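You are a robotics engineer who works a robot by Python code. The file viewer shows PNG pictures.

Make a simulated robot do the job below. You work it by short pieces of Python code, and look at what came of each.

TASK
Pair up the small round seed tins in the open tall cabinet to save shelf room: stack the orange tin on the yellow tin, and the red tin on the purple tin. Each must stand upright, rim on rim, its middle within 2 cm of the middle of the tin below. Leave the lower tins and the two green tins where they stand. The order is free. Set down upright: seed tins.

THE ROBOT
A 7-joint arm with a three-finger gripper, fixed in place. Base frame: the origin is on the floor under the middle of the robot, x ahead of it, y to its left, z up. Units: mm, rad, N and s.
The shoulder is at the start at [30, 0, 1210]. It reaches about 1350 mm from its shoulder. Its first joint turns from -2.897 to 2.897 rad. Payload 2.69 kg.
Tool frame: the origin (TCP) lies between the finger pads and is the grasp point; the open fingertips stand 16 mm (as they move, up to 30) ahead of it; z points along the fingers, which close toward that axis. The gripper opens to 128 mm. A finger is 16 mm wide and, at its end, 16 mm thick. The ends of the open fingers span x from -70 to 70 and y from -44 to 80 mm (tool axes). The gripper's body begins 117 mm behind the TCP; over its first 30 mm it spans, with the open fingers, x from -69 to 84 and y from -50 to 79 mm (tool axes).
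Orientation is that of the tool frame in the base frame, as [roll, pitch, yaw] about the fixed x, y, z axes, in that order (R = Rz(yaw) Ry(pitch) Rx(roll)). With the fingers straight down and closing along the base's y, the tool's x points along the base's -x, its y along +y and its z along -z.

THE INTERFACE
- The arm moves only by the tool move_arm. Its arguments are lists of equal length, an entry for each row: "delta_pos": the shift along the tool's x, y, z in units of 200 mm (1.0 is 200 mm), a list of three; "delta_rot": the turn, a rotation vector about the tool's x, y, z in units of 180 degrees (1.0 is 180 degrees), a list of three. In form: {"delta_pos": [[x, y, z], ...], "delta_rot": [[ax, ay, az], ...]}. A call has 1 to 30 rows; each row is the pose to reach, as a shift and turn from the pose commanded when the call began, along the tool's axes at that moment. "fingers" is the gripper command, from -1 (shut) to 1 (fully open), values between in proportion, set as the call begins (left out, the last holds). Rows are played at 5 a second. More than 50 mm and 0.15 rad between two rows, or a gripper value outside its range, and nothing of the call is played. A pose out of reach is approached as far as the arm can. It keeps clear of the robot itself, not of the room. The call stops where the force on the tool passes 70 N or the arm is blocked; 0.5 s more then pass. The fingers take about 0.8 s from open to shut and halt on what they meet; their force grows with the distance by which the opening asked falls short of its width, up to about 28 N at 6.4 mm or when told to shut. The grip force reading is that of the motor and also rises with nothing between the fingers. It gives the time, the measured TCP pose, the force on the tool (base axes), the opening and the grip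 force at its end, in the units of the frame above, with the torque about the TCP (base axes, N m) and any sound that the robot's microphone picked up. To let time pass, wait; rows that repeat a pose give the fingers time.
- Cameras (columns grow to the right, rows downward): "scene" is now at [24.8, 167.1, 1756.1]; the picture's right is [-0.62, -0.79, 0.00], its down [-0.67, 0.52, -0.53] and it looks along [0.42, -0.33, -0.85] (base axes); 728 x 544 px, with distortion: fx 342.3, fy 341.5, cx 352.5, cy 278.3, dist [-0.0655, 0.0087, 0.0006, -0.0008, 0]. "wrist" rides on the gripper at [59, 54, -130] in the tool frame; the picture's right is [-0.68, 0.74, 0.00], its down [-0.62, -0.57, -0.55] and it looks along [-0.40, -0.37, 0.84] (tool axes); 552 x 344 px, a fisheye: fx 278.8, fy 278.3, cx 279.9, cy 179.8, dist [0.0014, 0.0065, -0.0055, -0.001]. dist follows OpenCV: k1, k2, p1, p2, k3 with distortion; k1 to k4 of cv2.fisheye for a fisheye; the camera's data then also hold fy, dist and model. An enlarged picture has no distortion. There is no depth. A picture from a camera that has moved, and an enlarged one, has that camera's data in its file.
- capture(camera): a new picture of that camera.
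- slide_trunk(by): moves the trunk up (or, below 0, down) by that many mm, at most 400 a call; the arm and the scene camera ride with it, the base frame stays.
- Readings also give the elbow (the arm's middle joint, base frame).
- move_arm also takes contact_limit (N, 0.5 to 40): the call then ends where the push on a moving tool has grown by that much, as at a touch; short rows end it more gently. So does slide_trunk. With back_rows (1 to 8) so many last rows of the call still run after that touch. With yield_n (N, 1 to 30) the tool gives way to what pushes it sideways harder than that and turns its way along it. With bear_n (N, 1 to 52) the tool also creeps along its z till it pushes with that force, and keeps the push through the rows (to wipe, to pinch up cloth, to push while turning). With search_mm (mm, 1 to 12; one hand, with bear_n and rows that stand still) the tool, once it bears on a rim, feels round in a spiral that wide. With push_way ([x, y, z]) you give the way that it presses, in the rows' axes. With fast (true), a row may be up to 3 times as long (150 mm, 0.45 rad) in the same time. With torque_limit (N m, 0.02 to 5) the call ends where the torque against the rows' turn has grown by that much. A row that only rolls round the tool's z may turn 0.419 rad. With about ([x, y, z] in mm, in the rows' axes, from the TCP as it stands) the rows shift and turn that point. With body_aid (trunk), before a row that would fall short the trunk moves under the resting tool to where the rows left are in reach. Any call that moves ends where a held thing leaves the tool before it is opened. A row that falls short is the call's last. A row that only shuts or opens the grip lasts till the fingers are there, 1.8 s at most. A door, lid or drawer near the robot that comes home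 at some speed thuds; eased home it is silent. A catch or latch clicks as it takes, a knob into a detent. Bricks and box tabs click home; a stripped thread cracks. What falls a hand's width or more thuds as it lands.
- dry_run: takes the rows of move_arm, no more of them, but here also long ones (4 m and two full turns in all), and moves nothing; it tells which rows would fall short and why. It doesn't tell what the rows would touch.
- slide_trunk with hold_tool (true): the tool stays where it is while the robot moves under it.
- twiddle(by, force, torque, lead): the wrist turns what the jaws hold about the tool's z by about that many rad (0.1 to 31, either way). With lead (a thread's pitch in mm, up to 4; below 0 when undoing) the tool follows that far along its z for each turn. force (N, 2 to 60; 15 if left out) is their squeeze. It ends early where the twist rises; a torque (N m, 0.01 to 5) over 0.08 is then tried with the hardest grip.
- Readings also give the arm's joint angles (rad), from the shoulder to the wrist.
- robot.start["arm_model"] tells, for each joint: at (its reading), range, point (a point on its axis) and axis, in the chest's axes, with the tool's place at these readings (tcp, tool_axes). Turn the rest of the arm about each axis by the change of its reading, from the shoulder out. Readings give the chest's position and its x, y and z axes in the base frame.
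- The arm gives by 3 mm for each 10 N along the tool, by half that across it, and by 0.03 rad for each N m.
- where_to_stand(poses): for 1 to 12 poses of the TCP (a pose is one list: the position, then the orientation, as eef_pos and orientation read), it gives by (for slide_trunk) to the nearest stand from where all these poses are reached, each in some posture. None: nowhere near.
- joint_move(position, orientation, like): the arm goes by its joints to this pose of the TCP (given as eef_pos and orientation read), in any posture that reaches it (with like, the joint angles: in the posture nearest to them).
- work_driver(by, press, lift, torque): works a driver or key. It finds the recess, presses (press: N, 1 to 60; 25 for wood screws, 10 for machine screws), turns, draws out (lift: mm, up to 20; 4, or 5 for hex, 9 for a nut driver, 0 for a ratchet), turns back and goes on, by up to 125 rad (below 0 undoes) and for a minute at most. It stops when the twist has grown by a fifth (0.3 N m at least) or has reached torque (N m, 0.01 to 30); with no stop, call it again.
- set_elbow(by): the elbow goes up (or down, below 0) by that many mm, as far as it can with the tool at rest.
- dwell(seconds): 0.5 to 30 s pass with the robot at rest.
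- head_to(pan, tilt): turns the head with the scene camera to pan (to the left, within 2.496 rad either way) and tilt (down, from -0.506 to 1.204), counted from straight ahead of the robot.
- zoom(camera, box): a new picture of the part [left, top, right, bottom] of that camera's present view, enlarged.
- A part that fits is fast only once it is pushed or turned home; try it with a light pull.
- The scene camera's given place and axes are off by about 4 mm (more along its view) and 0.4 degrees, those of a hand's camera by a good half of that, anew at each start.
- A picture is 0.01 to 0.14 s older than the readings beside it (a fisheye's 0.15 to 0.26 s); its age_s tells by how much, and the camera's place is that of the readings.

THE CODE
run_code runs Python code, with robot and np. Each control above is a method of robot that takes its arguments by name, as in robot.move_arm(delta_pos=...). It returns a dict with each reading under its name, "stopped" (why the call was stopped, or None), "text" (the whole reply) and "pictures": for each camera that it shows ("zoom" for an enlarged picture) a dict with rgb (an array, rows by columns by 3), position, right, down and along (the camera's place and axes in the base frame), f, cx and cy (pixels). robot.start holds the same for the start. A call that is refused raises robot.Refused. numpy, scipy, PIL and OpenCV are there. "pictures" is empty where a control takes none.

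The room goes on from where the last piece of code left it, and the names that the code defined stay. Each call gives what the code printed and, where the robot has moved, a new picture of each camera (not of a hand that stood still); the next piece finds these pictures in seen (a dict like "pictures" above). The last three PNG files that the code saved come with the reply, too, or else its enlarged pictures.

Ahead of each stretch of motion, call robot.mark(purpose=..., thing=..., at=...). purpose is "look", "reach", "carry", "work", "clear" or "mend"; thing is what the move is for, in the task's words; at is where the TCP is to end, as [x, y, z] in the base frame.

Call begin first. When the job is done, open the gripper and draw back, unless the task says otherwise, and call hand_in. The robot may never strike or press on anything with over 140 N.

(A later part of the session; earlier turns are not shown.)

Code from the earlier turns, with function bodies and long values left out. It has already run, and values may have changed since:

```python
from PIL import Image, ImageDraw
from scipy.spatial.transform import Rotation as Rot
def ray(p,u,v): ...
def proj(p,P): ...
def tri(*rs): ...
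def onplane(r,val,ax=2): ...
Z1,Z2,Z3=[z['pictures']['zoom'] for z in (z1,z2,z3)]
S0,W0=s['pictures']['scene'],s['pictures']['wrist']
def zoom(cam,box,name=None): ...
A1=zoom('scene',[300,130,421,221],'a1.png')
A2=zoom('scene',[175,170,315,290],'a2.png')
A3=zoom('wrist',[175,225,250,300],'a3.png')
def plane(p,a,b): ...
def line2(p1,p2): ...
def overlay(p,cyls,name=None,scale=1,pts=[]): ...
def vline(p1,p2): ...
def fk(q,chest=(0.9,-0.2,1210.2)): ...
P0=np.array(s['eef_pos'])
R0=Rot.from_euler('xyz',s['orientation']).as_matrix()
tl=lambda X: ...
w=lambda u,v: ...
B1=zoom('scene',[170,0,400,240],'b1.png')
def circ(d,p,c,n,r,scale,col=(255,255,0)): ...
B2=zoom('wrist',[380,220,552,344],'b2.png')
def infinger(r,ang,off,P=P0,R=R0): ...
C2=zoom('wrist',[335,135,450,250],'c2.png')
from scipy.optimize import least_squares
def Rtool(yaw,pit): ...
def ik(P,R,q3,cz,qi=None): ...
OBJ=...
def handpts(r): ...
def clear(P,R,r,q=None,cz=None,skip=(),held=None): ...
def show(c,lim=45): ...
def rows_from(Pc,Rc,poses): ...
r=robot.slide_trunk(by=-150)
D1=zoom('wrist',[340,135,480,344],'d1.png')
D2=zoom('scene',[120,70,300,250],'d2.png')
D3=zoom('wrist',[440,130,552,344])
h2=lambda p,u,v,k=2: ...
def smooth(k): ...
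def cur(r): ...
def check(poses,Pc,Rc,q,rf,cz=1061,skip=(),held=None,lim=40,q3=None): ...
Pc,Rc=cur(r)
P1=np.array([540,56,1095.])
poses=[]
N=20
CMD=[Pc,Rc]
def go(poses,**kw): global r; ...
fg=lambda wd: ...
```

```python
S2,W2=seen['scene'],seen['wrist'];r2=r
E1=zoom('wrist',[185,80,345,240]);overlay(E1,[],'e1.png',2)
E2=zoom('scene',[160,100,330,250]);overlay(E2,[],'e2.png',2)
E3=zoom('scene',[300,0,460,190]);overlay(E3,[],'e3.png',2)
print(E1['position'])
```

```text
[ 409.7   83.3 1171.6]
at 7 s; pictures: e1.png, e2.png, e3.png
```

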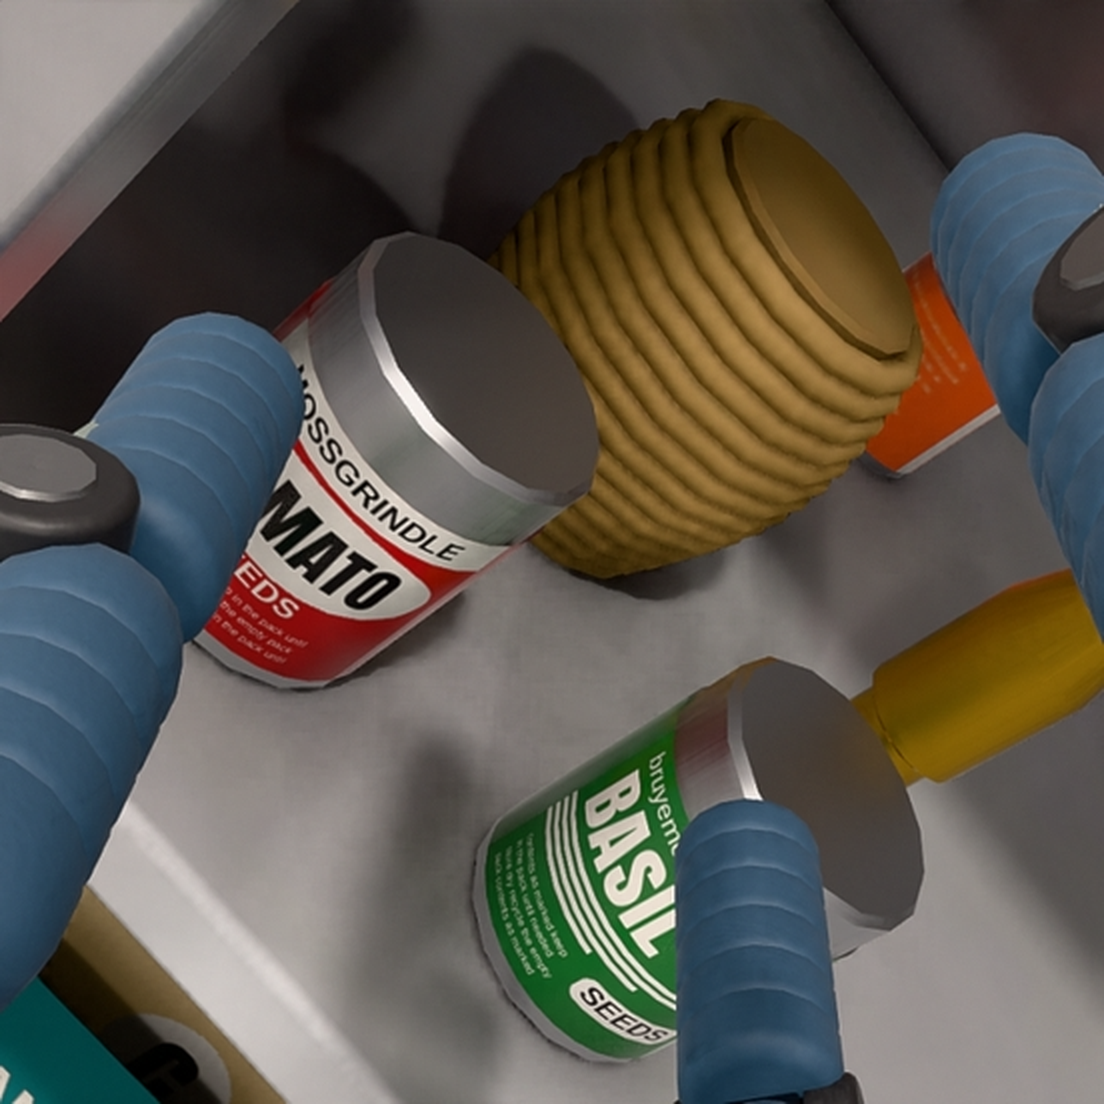

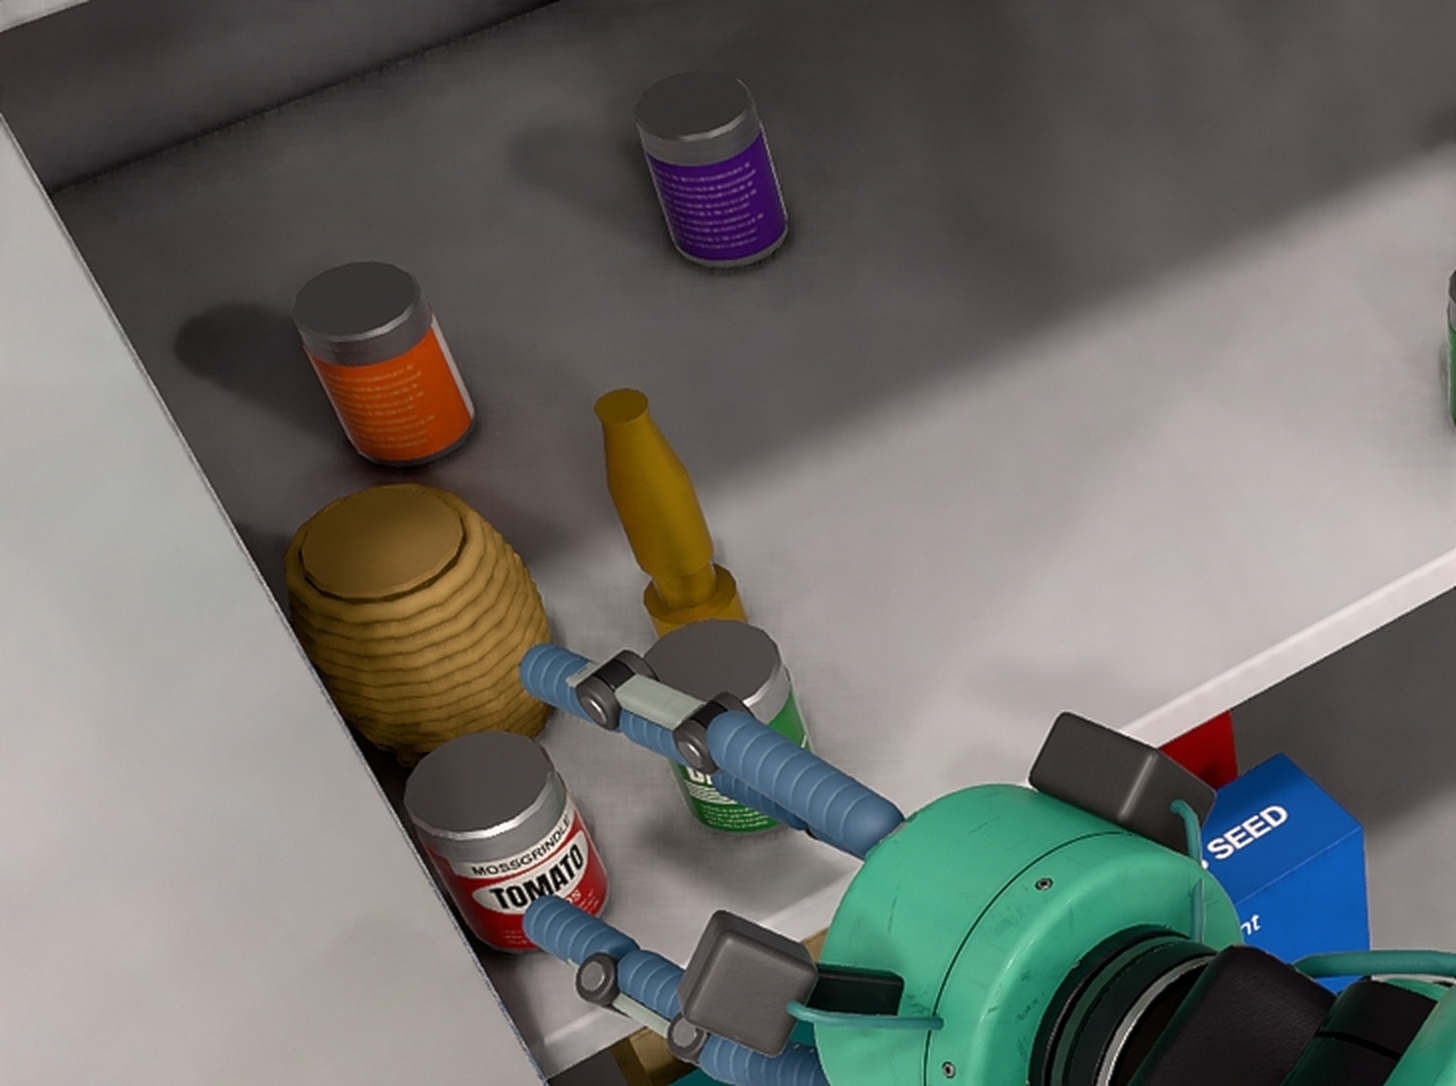

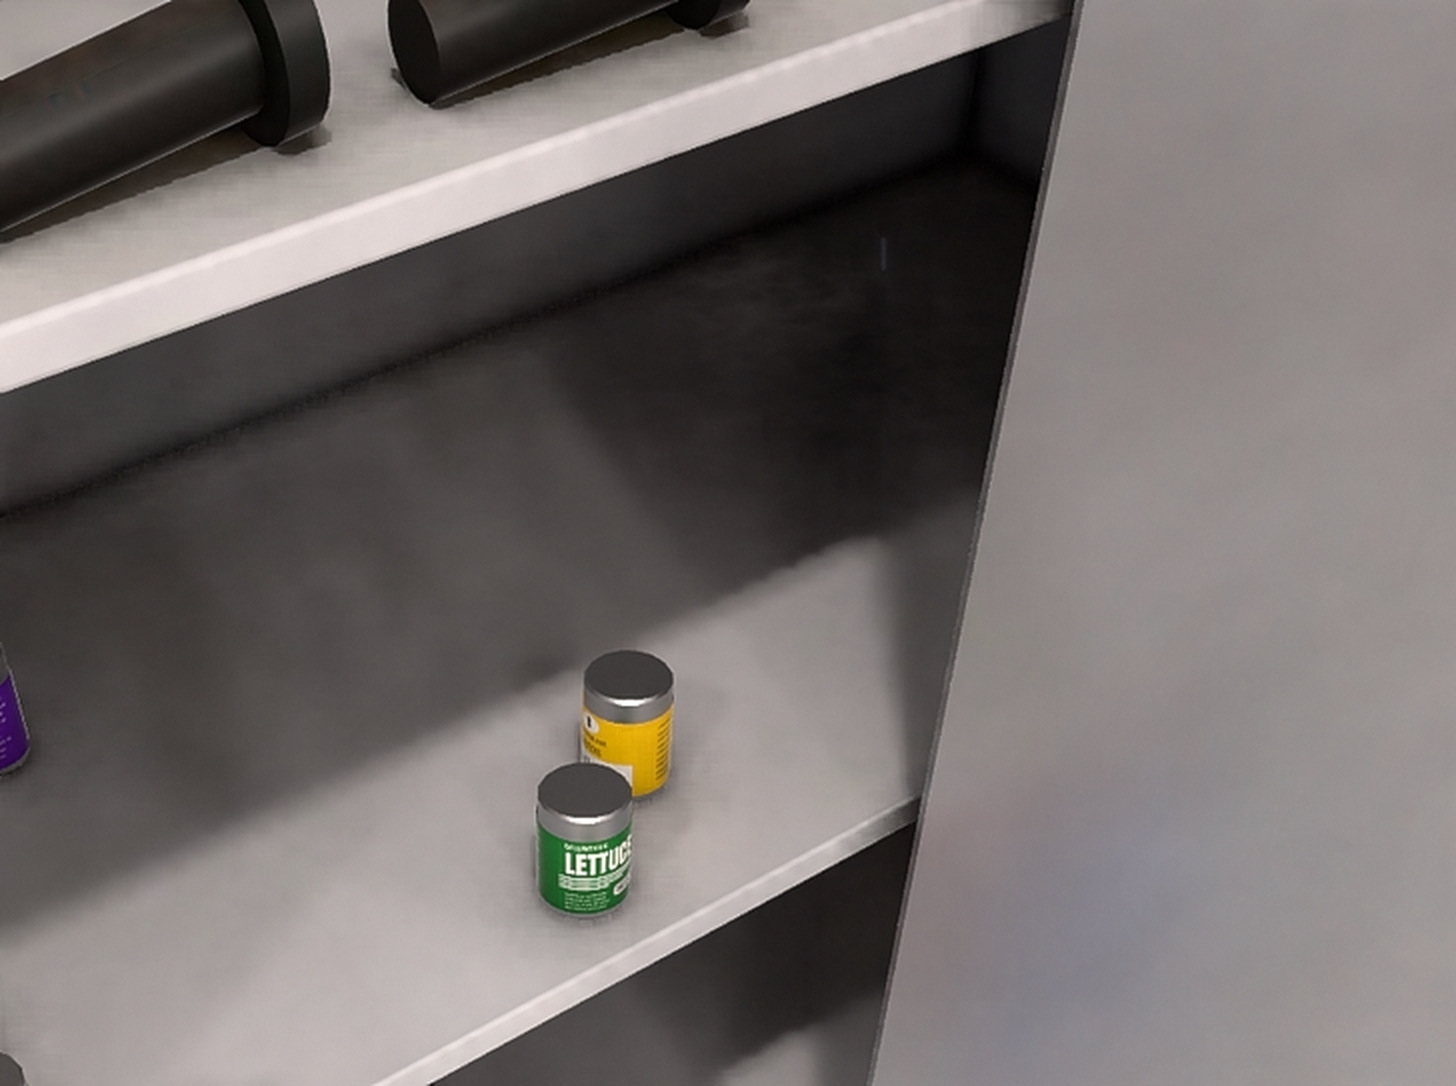

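```python
def px(u,v,k): return ((u+.5)/k-.5,(v+.5)/k-.5)
# observations: name, picture, camera, view id, pixel, sigma(px)
OBS=[]
def ob(n,p,cam,view,u,v,k=1,sg=1.2): OBS.append((n,p,cam,view,px(u,v,k),sg))
ob('basil',A2,'s','s0',412,279);ob('red',A2,'s','s0',288,348);ob('orange',A2,'s','s0',209,56,1,2);ob('twine',A2,'s','s0',231,209,1,2);ob('nozzle',A2,'s','s0',364,133)
ob('lettuce',A1,'s','s0',326,290.5);ob('yellow',A1,'s','s0',369,167)
ob('basil',Z2,'w','w0',295,376,2);ob('red',Z2,'w','w0',502,232,2,2);ob('orange',Z2,'w','w0',633,717,2);ob('purple',Z2,'w','w0',365,896,2);ob('nozzle',C2,'w','w0',183,389);ob('twine',C2,'w','w0',396,250,1,2)
ob('lettuce',A3,'w','w0',271,263);ob('yellow',A3,'w','w0',264,457)
ob('basil',D1,'w','w1',321,431,2);ob('purple',D1,'w','w1',359,970,2);ob('nozzle',D1,'w','w1',451,753,2);ob('red',D1,'w','w1',632,248,2,3)
ob('red',E1,'w','w2',485,363,2,1.5);ob('basil',E1,'w','w2',832,793,2,2);ob('twine',E1,'w','w2',823,232,2,2)
ob('red',E2,'s','s2',479,782,2);ob('basil',E2,'s','s2',711,666,2,2);ob('orange',E2,'s','s2',356,298,2);ob('purple',E2,'s','s2',694,103,2);ob('nozzle',E2,'s','s2',621,405,2);ob('twine',E2,'s','s2',381,540,2,2)
ob('yellow',E3,'s','s2',628,675,2);ob('lettuce',E3,'s','s2',584,790,2)
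# knuckle caps: (finger angle, knuckle, opening tag, tool pose)
KOBS=[]
def kob(ang,kn,tag,pose,p,cam,view,u,v,k=1,sg=1.2): KOBS.append((ang,kn+tag,pose,p,cam,view,px(u,v,k),sg))
T0=(P0,R0);T2=cur(r2)
for ang,kn,a,b in [(-30,'k1',(622,137),(170,491)),(-30,'k2',(632,209),(302,357)),(90,'k1',(279,172),(1181,287)),(90,'k2',(313,243),(1025,197))]:
    kob(ang,kn,'o',T0,A2,'s','s0',*a);kob(ang,kn,'o',T0,W0,'w','w0',*b,2.5,0.8)
def corr(p,e):
    Rc=np.stack([p['right'],p['down'],p['along']],1);Rn=Rc@Rot.from_rotvec(e[3:]).as_matrix()
    q=dict(p);q['position']=p['position']+Rc@e[:3];q['right'],q['down'],q['along']=Rn.T;return q
def bundle(verbose=True):
    global CE,SOL
    names=sorted({o[0] for o in OBS});views=sorted({o[3] for o in OBS}|{o[5] for o in KOBS});kn=sorted({o[1] for o in KOBS})
    tins=[n for n in names if n in('red','basil','orange','purple','yellow','lettuce')]
    def unpack(x):
        ce={'s':x[:6],'w':x[6:12]};i=12
        ve={v:x[i+6*j:i+6*j+6] for j,v in enumerate(views)};i+=6*len(views)
        X={n:x[i+3*j:i+3*j+3] for j,n in enumerate(names)};i+=3*len(names)
        K={n:x[i+2*j:i+2*j+2] for j,n in enumerate(kn)};i+=2*len(kn)
        return ce,ve,X,K,x[i]
    def f(x):
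        ce,ve,X,K,off=unpack(x);res=[]
        for n,p,cam,view,uv,sg in OBS: res+=list((proj(corr(p,ce[cam]+ve[view]),X[n])[0]-uv)/sg)
        for ang,k,(P,R),p,cam,view,uv,sg in KOBS:
            e=np.array([np.cos(np.radians(ang)),np.sin(np.radians(ang)),0]);n=np.array([-e[1],e[0],0]);sgn=np.sign((R.T@(p['position']-P))@n)
            res+=list((proj(corr(p,ce[cam]+ve[view]),P+R@(e*K[k][0]+n*off*sgn+[0,0,K[k][1]]))[0]-uv)/sg)
        res+=list(ce['s']/[3,3,5,.005,.005,.005])+list(ce['w']/[1.7,1.7,3,.003,.003,.003])
        for v in views: res+=list(ve[v]/[.5,.5,.5,.001,.001,.001])
        zs=np.array([X[n][2] for n in tins]);res+=list((zs-zs.mean())/0.5)+[(off-10.5)/1.5]
        return np.array(res)
    x0=np.r_[np.zeros(12+6*len(views)),np.concatenate([tri(*[ray(o[1],*o[4]) for o in OBS if o[0]==n])[0] for n in names]),np.concatenate([[70,-60] if k[:2]=='k1' else [70,-25] for k in kn]),10]
    so=least_squares(f,x0,x_scale='jac');ce,ve,X,K,off=unpack(so.x)
    sd=unpack(np.sqrt(np.diag(np.linalg.inv(so.jac.T@so.jac))))[2]
    print('cost',2*so.cost,len(so.fun)-len(x0),ce,K,off)
    for n in names: print(n,X[n].round(1),sd[n].round(1))
    CE=ce;SOL=X;return ve
VE=bundle()
cE1=corr(E1,CE['w']+VE['w2']);cE2=corr(E2,CE['s']+VE['s2'])
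cy=[(*SOL[n][:2],SOL[n][2]-58,SOL[n][2]-1,24) for n in ('red','basil','orange','purple')]
overlay(cE1,cy,'e1.png',2);overlay(cE2,cy,'e2.png',2)
E4=zoom('wrist',[120,0,420,260]);overlay(E4,[],'e4.png',2)
```

```text
cost 29.50696829649994 54 {'s': array([ 4.268,  3.505, -1.175, -0.004,  0.005, -0.001]), 'w': array([ 0.866, -1.761, -0.632,  0.003, -0.002, -0.002])} {'k1o': array([ 80.987, -66.048]), 'k2o': array([ 80.075, -23.737])} 9.1137237849518
basil [ 645.3    4.1 1041.5] [1.9 1.  1.6]
lettuce [ 640.  -334.5 1041.6] [1.9 2.5 1.6]
nozzle [ 730.3  -20.6 1081.4] [2.6 1.1 2. ]
orange [ 900.4   16.  1041.6] [3.2 1.3 1.6]
purple [ 934.4 -145.2 1041.6] [3.7 2.  1.6]
red [ 644.3   88.2 1041.5] [2.  0.9 1.6]
twine [ 744.2   68.8 1061.1] [2.7 1.  1.9]
yellow [ 700.7 -412.7 1041.7] [2.2 3.  1.6]
at 7 s; pictures: e1.png, e2.png, e4.png
```

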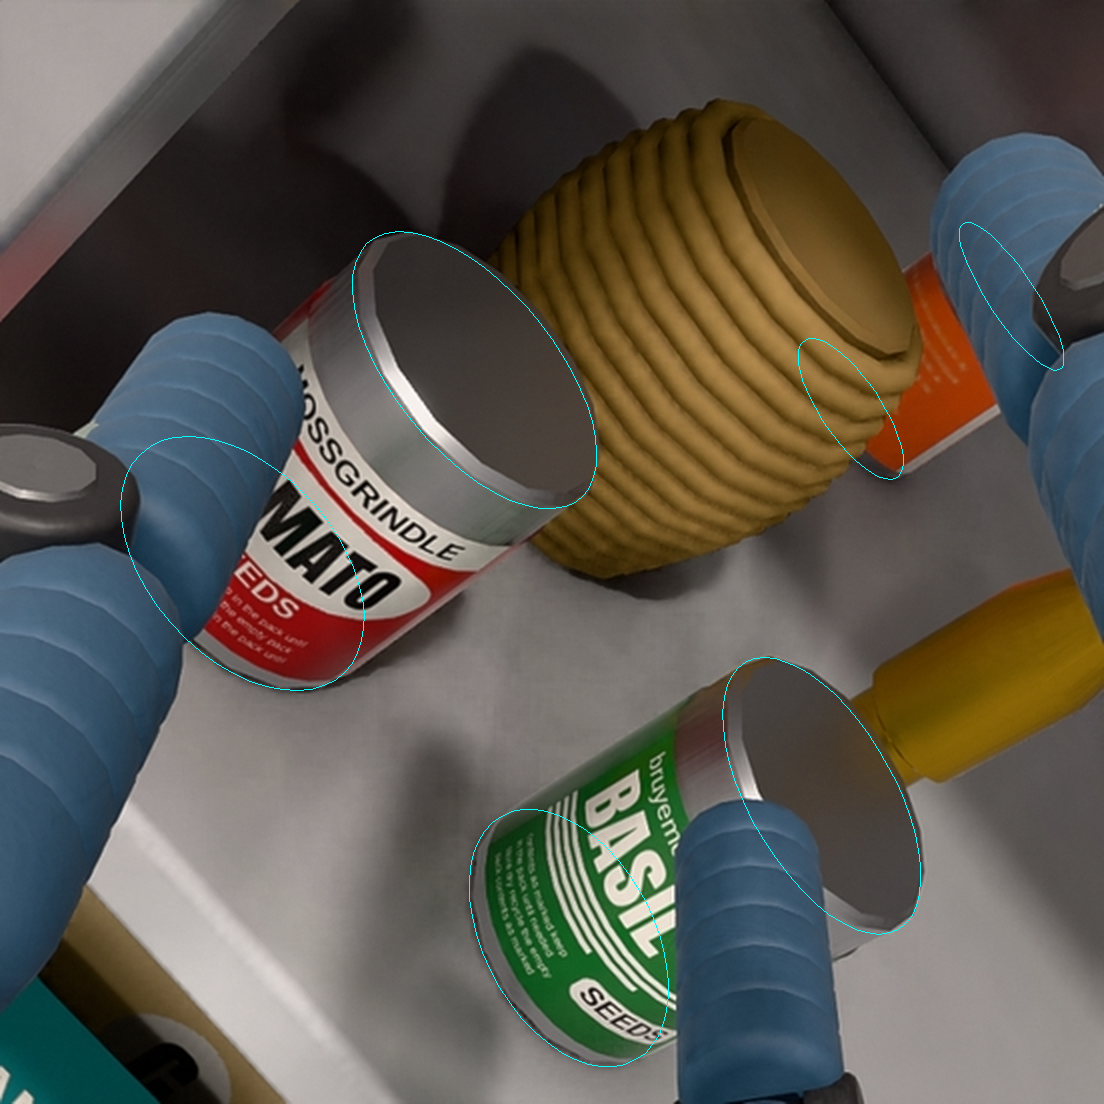

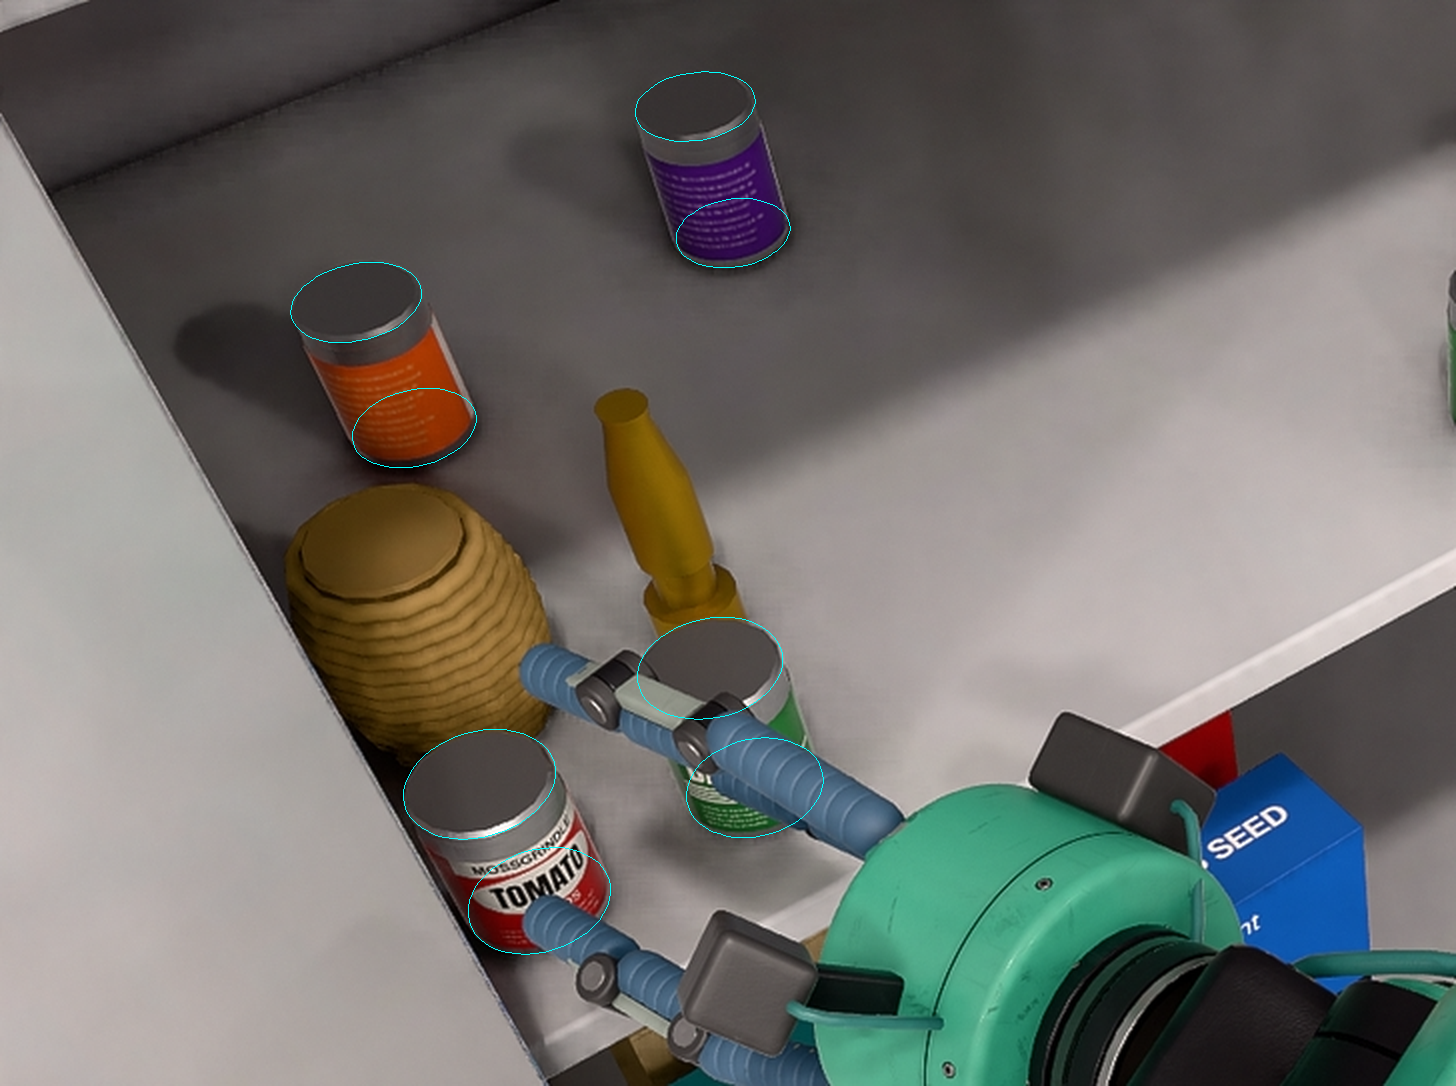

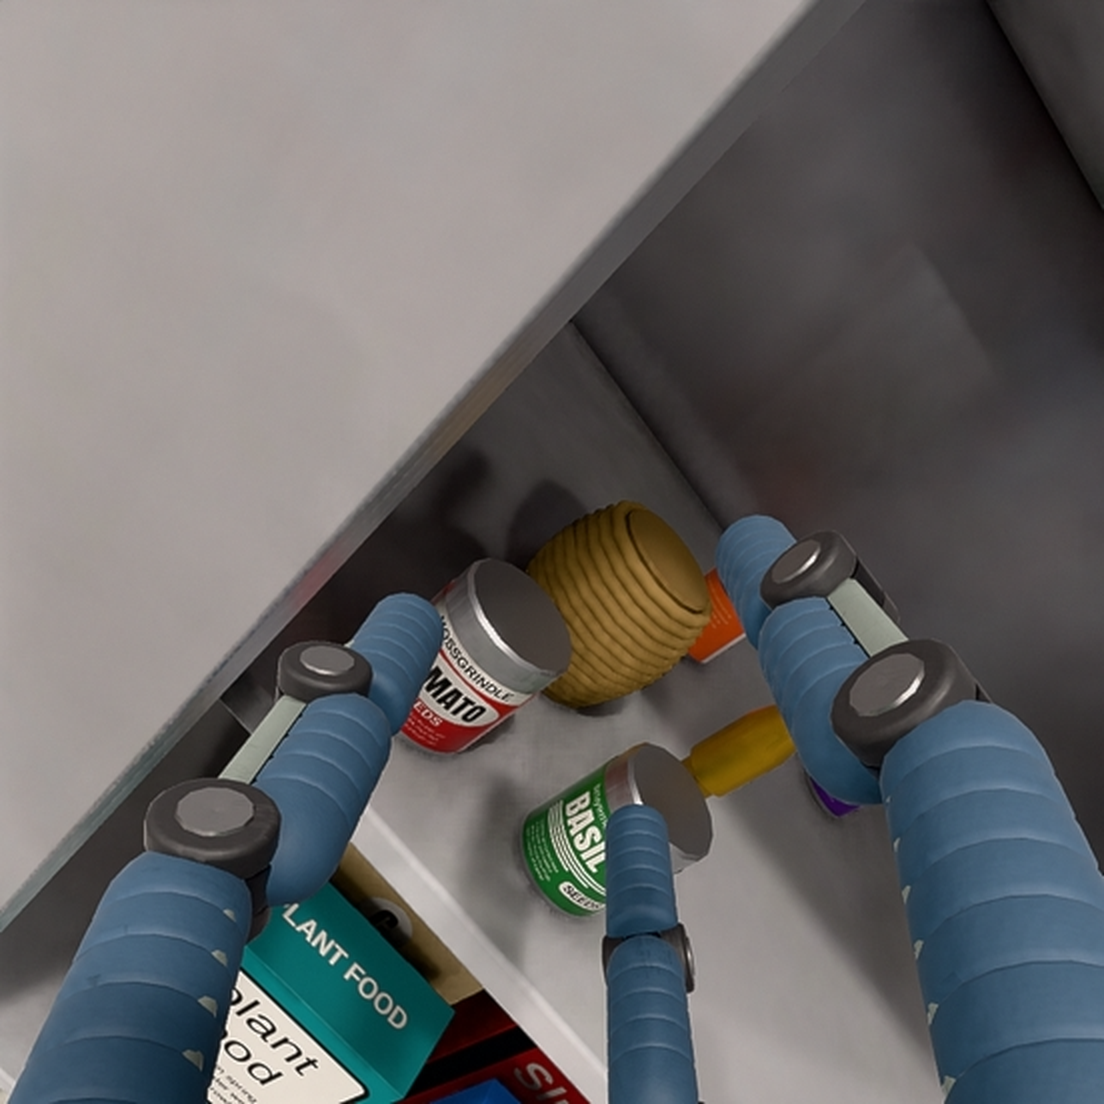

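```python
kob(-30,'k1','70',T2,E4,'w','w2',215,811,2);kob(-30,'k2','70',T2,E4,'w','w2',327,659,2)
kob(90,'k1','70',T2,E4,'w','w2',893,682,2);kob(90,'k2','70',T2,E4,'w','w2',797,563,2)
kob(90,'k1','70',T2,E2,'s','s2',693,749,2);kob(90,'k2','70',T2,E2,'s','s2',596,707,2)
kob(-30,'k2','70',T2,E2,'s','s2',595,976,2);kob(-30,'k1','70',T2,E2,'s','s2',686,1034,2,2)
VE=bundle()
cc=lambda p,v:corr(p,CE[v[0]]+VE.get(v,0))
cE4=cc(E4,'w2');cE2=cc(E2,'s2');cE3=cc(E3,'s2');cD2=cc(D2,'s1');cB1=cc(B1,'s0');cB2=cc(B2,'w0');cD3=cc(D3,'w1');cA2=cc(A2,'s0');cD1=cc(D1,'w1');cW0=cc(W0,'w0');cA1=cc(A1,'s0')
def axline(rays,ax):
    keep=[i for i in range(3) if i!=ax];A=[];b=[]
    for o,d in rays:
        o,d=o[keep],d[keep];n=np.array([-d[1],d[0]])/np.linalg.norm(d);A.append(n);b.append(n@o)
    x=np.linalg.lstsq(np.array(A),np.array(b),rcond=None)[0];return x,(np.array(A)@x-b).round(1)
print('door outer',axline([h2(cE4,812,0),h2(cE4,290,590),ray(cD3,310,12),ray(cD3,550,122),h2(cD2,185,0),h2(cD2,795,1085)],2))
print('door inner',axline([h2(cE4,866,0),h2(cE4,305,607),ray(cD3,330,40),ray(cD3,550,148),h2(cD2,185,0),h2(cD2,795,1085)],2))
print('shelf top',axline([h2(cE4,372,815),h2(cE4,600,1058),h2(cD2,785,1055),h2(cD2,1450,708),h2(cE3,380,1085),h2(cE3,918,798),h2(cD1,10,280),h2(cD1,400,10)],1))
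print('upper bottom',axline([h2(cD2,325,228),h2(cE3,0,392),h2(cE3,1070,15),h2(cB1,292,826),h2(cB1,1100,460),ray(cB2,15,183),ray(cB2,135,146),ray(cB2,290,94),ray(cB2,465,37)],1))
print('r door edge',axline([h2(cE3,1075,0),h2(cE3,868,1080),ray(cW0,530/2.5,312/2.5),ray(cW0,288/2.5,815/2.5)],2))
print('tips',infinger(h2(cE4,402,632),-30,0,*T2),infinger(h2(cE4,756,555),90,0,*T2),infinger(h2(cE2,547,672),90,0,*T2),infinger(h2(cE2,550,920),-30,0,*T2))
H,_=handpts(42.8)
def drawhand(p,P,R,rf,name,scale=2,cyl=[]):
    im=overlay(p,cyl,None,scale);d=ImageDraw.Draw(im);H,_=handpts(rf)
    for hh in H[:3*72]:
        X=P+R@hh[:3];n=X-p['position'];n/=np.linalg.norm(n)
        if n@p['along']>0.5: circ(d,p,X,n,hh[3],scale)
    im.save(name)
drawhand(cE4,*T2,42.8,'e4.png');drawhand(cE2,*T2,42.8,'e2.png')
```

```text
cost 33.65792390693967 66 {'s': array([ 3.924,  2.48 , -1.089, -0.005,  0.005, -0.001]), 'w': array([ 0.698, -1.524, -1.173,  0.004, -0.002, -0.002])} {'k170': array([ 51.871, -54.442]), 'k1o': array([ 80.966, -66.826]), 'k270': array([ 50.485, -12.251]), 'k2o': array([ 80.095, -24.599])} 9.482738284927654
basil [ 645.2    4.2 1041.8] [1.7 1.  1.3]
lettuce [ 639.8 -334.1 1041.9] [1.7 2.2 1.3]
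nozzle [ 729.9  -20.4 1081.9] [2.5 1.1 1.9]
orange [ 900.1   16.2 1041.9] [2.9 1.3 1.3]
purple [ 934.  -144.9 1041.9] [3.4 1.9 1.3]
red [ 644.2   88.3 1041.7] [1.7 0.9 1.3]
twine [ 744.    68.9 1061.4] [2.5 1.  1.7]
yellow [ 700.4 -412.2 1042. ] [2.  2.7 1.3]
door outer (array([546.519, 122.895]), array([-0.3,  0.4, -1.6,  1.6,  0.1, -0.2]))
door inner (array([559.802, 121.725]), array([ 0. ,  0.6, -0.7,  0.3,  0.1, -0.3]))
shelf top (array([596.504, 973.287]), array([-0.7, -3. ,  0.2,  4.1, -0.3,  0.4, -0.2, -0.5]))
upper bottom (array([ 586.118, 1327.337]), array([ 1.2,  1.1,  1.5, -0.1, -1.2, -0.3, -1.1, -0.6, -0.6]))
r door edge (array([ 549.07 , -482.305]), array([ 0.1, -0.1,  0.2, -0.2]))
tips [44.464 24.757] [43.634 26.475] [40.654 28.522] [43.736 25.883]
at 7 s; pictures: e4.png, e2.png
```

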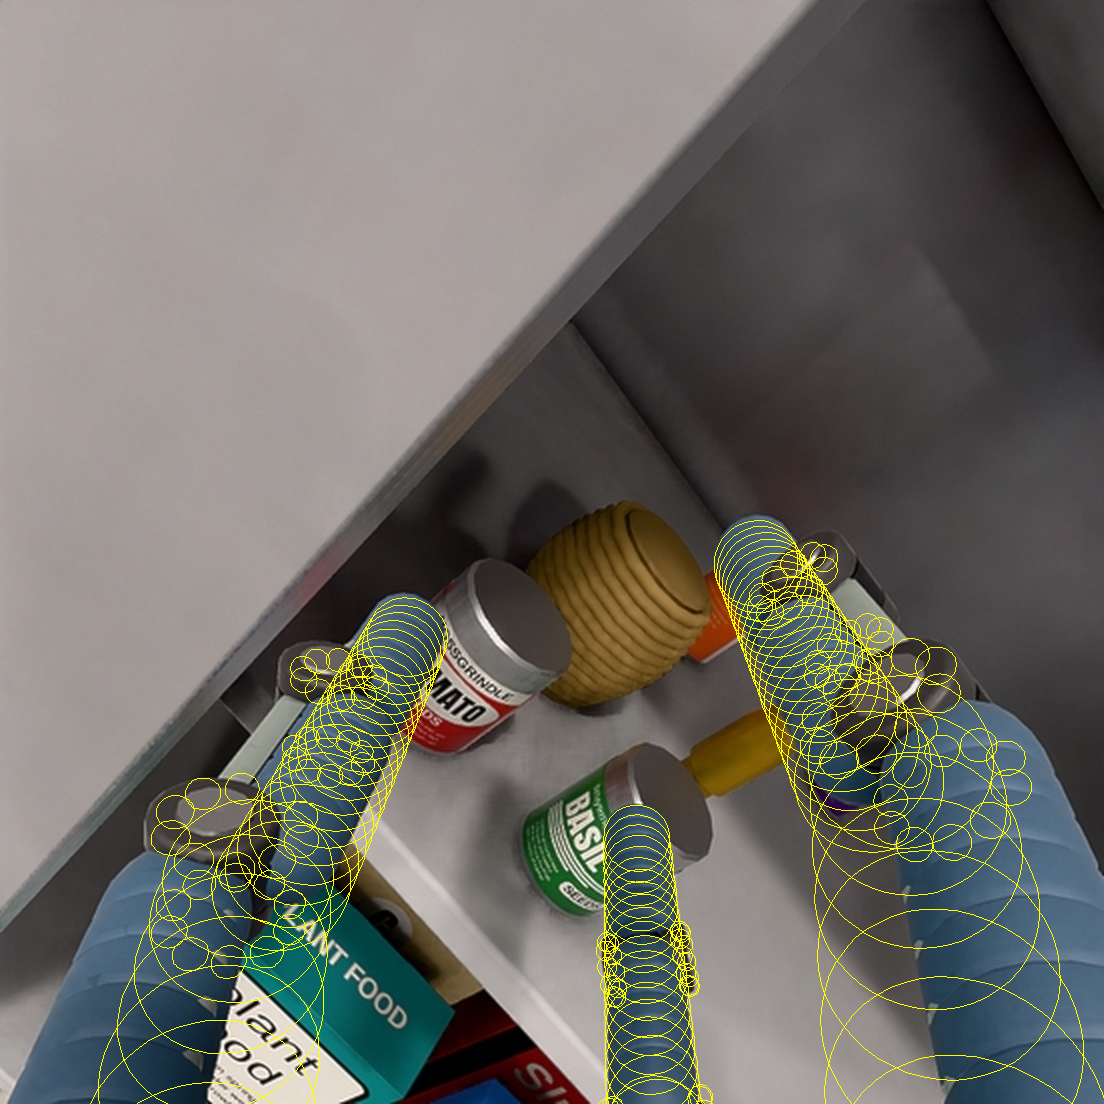

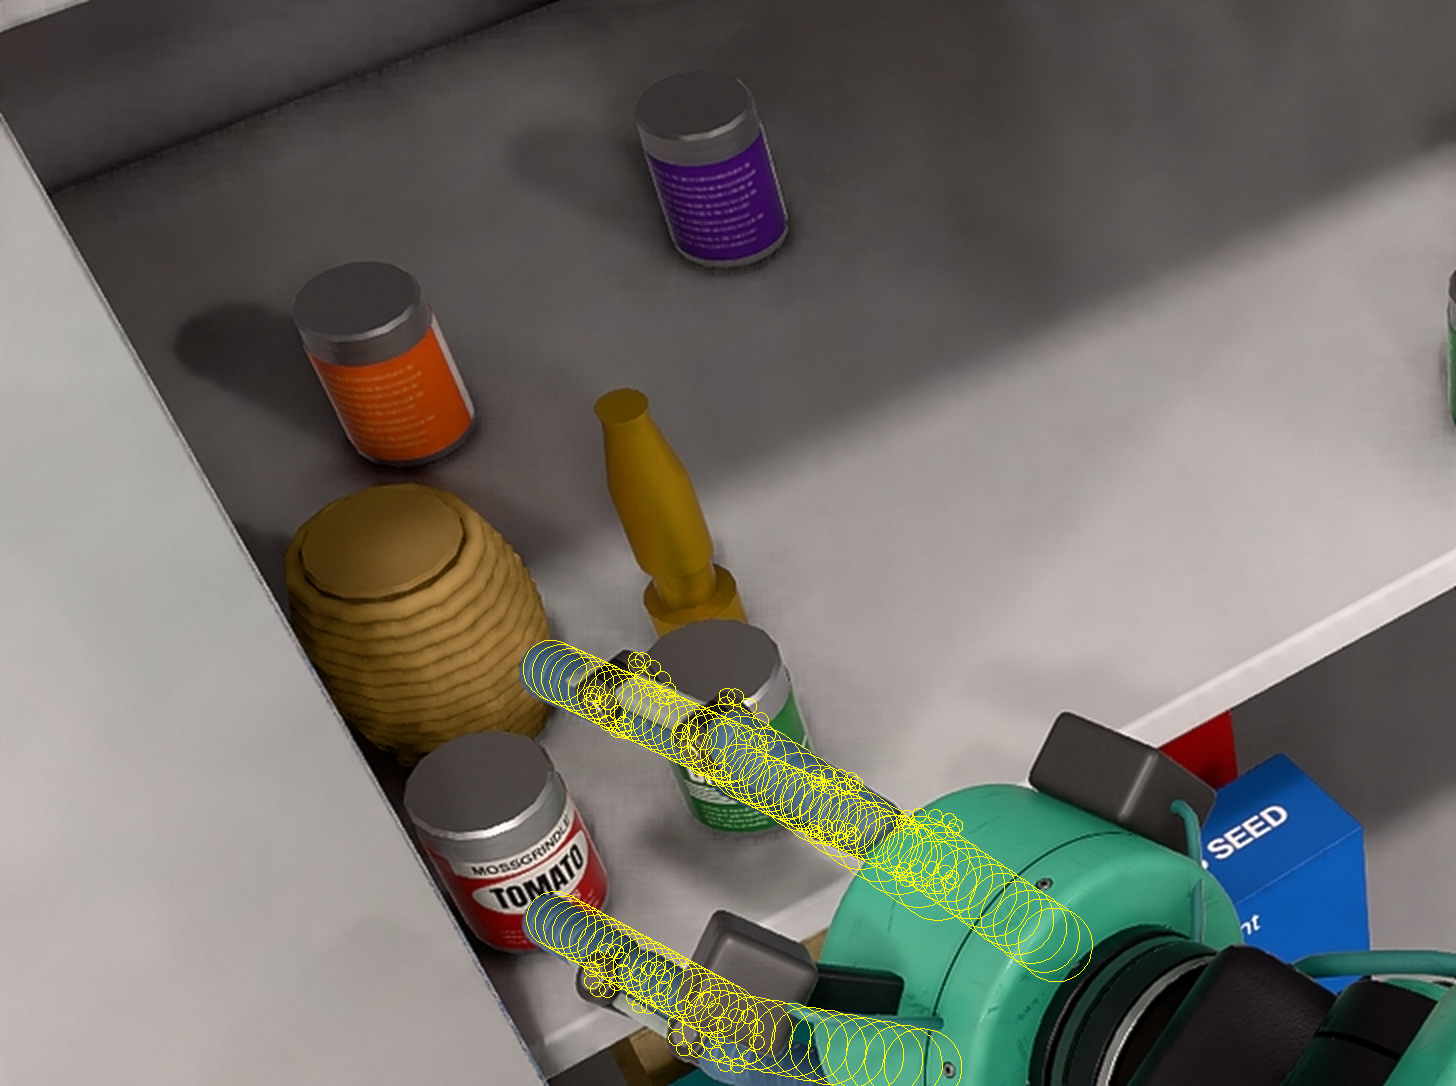

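```python
SH=984.
def setobj():
    for n,rad in dict(red=24,basil=24,twine=45,nozzle=16,orange=24,purple=24,lettuce=24,yellow=24).items(): OBJ[n]=[SOL[n][0],SOL[n][1],rad,SOL[n][2]]
setobj()
BOX=dict(ldoor=([545,122,200],[562,760,2100]),rdoor=([-65,-510,200],[552,-478,2100]),shelf=([584,-520,965],[1150,760,SH]),upper=([584,-520,1325],[1150,760,1348]),rwall=([552,-540,200],[1150,-495,2100]))
def handpts(r):
    L=75.;rb=30.;zb=-67-np.sqrt(L*L-51**2);zk=-67+(zb+np.sqrt(L*L-(r+9-rb)**2)+67)*0.76;out=[]
    for ang in (90,-30,210):
        e=np.array([np.cos(np.radians(ang)),np.sin(np.radians(ang)),0]);n=np.array([-e[1],e[0],0]);Z=np.array([0,0,1.])
        for z in np.linspace(zk,zk+77,20): out.append([*(e*r+Z*z),8.3])
        for k in np.linspace(0,1,12): out.append([*(e*(38+k*(r+9-38))+Z*(zb+k*(zk-zb))),10])
        for rr,z,rad in ((r+9,zk,7.5),(r+8,zk+42,6.5)):
            for sg in (-7.5,7.5):
                for a in np.linspace(0,2*np.pi,10,endpoint=False): out.append([*(e*(rr+rad*np.cos(a))+n*sg+Z*(z+rad*np.sin(a))),2])
    for z in np.linspace(-122,-180,6):
        for a in np.linspace(0,2*np.pi,36,endpoint=False): out.append([46*np.cos(a),46*np.sin(a),z,5])
    out+=[[64,59,-140,24],[-50,30,-160,30],[0,0,-205,40],[0,0,-240,42]]
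    return np.array(out),zk+85
for gz in (12,15):
  GP=np.array([0,-18.5,gz])
  for yaw in (15,17,19,21):
    for lat in (0,1.5):
        R=Rtool(yaw,10);P=np.array([*SOL['red'][:2],SH+37])-R@GP+R[:,0]*lat
        print(gz,yaw,lat,P.round(1),show(clear(P,R,42.8)))
```

```text
12 15 0 [ 635.9   86.  1041.3] {'ldoor': -1.6, 'basil': 2.3, 'red': 4.8, 'shelf': 22.8, 'twine': 28.4}
12 15 1.5 [ 635.5   87.5 1041.3] {'ldoor': -2.0, 'red': 3.3, 'basil': 3.7, 'shelf': 22.8, 'twine': 28.5}
12 17 0 [ 636.    85.7 1041.3] {'ldoor': 0.8, 'basil': 1.3, 'red': 4.8, 'shelf': 22.8, 'twine': 27.1}
12 17 1.5 [ 635.5   87.2 1041.3] {'ldoor': -0.7, 'basil': 2.8, 'red': 3.3, 'shelf': 22.8, 'twine': 27.3}
12 19 0 [ 636.1   85.5 1041.3] {'basil': 0.4, 'ldoor': 1.6, 'red': 4.8, 'shelf': 22.8, 'twine': 25.9}
12 19 1.5 [ 635.6   86.9 1041.3] {'ldoor': 0.2, 'basil': 1.9, 'red': 3.3, 'shelf': 22.8, 'twine': 26.2}
12 21 0 [ 636.2   85.2 1041.3] {'basil': -0.2, 'ldoor': 4.0, 'red': 4.8, 'shelf': 22.8, 'twine': 24.7}
12 21 1.5 [ 635.6   86.6 1041.3] {'basil': 1.3, 'ldoor': 2.6, 'red': 3.3, 'shelf': 22.8, 'twine': 25.0}
15 15 0 [ 633.1   85.3 1041.8] {'ldoor': -1.3, 'basil': 2.8, 'red': 4.8, 'shelf': 23.3, 'twine': 31.3}
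15 15 1.5 [ 632.7   86.7 1041.8] {'ldoor': -2.8, 'red': 3.3, 'basil': 4.3, 'shelf': 23.3, 'twine': 31.5}
15 17 0 [ 633.2   84.9 1041.8] {'ldoor': -0.8, 'basil': 1.5, 'red': 4.8, 'shelf': 23.3, 'twine': 30.1}
15 17 1.5 [ 632.7   86.3 1041.8] {'ldoor': -2.2, 'basil': 3.0, 'red': 3.3, 'shelf': 23.3, 'twine': 30.3}
15 19 0 [ 633.3   84.5 1041.8] {'basil': 0.4, 'ldoor': 2.1, 'red': 4.8, 'shelf': 23.3, 'twine': 28.8}
15 19 1.5 [ 632.8   85.9 1041.8] {'ldoor': 0.7, 'basil': 1.9, 'red': 3.3, 'shelf': 23.3, 'twine': 29.1}
15 21 0 [ 633.4   84.1 1041.8] {'basil': -0.5, 'red': 4.8, 'ldoor': 5.0, 'shelf': 23.3, 'twine': 27.6}
15 21 1.5 [ 632.9   85.5 1041.8] {'basil': 1.0, 'red': 3.3, 'ldoor': 3.6, 'shelf': 23.3, 'twine': 27.9}
at 7 s; pictures: none, as the robot has not moved
```

```python
GP=np.array([0,-18.5,12.]);HG=39.
Rg=Rtool(21,10);Pg=np.array([*SOL['red'][:2],SH+HG])-Rg@GP+Rg[:,0]*0.3
print(Pg,show(clear(Pg,Rg,40.6)))
Pa=Pg-32*Rg[:,2];d0=Rg.T@(CMD[0]-Pa);print(d0)
poses=[];N=8
for k in np.linspace(0,1,N+1)[1:]:
    a=smooth(k/0.55)
    poses.append((Pa+Rg@(d0*[1-a,1-smooth(k/0.9),1-smooth(k)]),Rtool(15+6*a,10)))
check(poses,*CMD,r['joint angles'],41)
```

```text
[ 636.075   85.459 1043.303] {'basil': 2.1, 'red': 2.6, 'ldoor': 5.5, 'twine': 24.6, 'shelf': 25.8}
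[  6.928  33.503 -75.705]
0 [ 543.   56. 1093.] 4 0.014 [ 0.08 -0.83  1.02  2.27 -0.5  -0.78  1.88] True {'ldoor': 18.1}
1 [ 551.   57. 1087.] 10 0.031 [ 0.1  -0.78  1.02  2.25 -0.56 -0.82  1.9 ] True {'ldoor': 17.1}
2 [ 562.   59. 1078.] 14 0.034 [ 0.12 -0.71  1.02  2.23 -0.61 -0.87  1.91] True {'ldoor': 15.8, 'basil': 29.7}
3 [ 574.   62. 1069.] 16 0.023 [ 0.13 -0.65  1.02  2.2  -0.63 -0.91  1.9 ] True {'ldoor': 14.9, 'basil': 19.0, 'red': 33.8}
4 [ 586.   66. 1060.] 15 0.002 [ 0.11 -0.6   1.02  2.18 -0.6  -0.93  1.87] True {'ldoor': 10.6, 'basil': 13.4, 'red': 23.4}
5 [ 596.   70. 1053.] 13 0.000 [ 0.09 -0.56  1.02  2.16 -0.57 -0.94  1.84] True {'ldoor': 7.1, 'basil': 11.4, 'red': 15.3, 'shelf': 35.6}
6 [ 604.   73. 1049.] 9 0.000 [ 0.08 -0.53  1.02  2.14 -0.55 -0.95  1.83] True {'ldoor': 8.2, 'red': 10.4, 'basil': 11.3, 'shelf': 31.8}
7 [ 607.   74. 1049.] 3 0.000 [ 0.08 -0.52  1.02  2.14 -0.55 -0.95  1.83] True {'red': 8.6, 'ldoor': 9.4, 'basil': 10.1, 'shelf': 31.1}
at 7 s; pictures: none, as the robot has not moved
```

```python
robot.mark(purpose='reach',thing='red tin',at=Pg.tolist())
go(poses,fingers=fg(66))
r3=r;T3=cur(r)
F1=zoom('wrist',[150,70,350,270]);F2=zoom('scene',[175,160,305,270])
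cy=lambda *ns:[(*SOL[n][:2],SOL[n][2]-57,SOL[n][2]-1,24) for n in ns]
overlay(cc(F1,'w3'),cy('red','basil'),'f1.png',2);overlay(cc(F2,'s3'),cy('red','basil'),'f2.png',2)
```

```text
clock: 8.9
eef_pos: [605.9, 74.1, 1047.7]
orientation: [1.749, -0.002, 1.937]
force: [1.0, 0.4, -1.0]
moment: [0.02, 0.0, 0.0]
gripper_width: 65.8
finger_force: 0.1
joint angles: [0.077, -0.641, 1.147, 2.066, -0.574, -0.894, 1.876]
elbow: [39.9, -0.6, 1502.1]
joints allow a turn about the tool's z of: [1.222, -5.061]
trunk travel left (down, up): [-7.0, 343.0]
chest position: [-0.3, -0.4, 1061.3]
chest axes: [[1.0, -0.0004, -0.0002], [0.0004, 1.0, -0.0001], [0.0002, 0.0001, 1.0]]
head pan, tilt: [-0.665, 1.012]
stopped None err [-0.755 -0.065 -1.159] [ 0.032  0.237 -0.018]
at 9 s; pictures: scene, wrist, f1.png, f2.png
```

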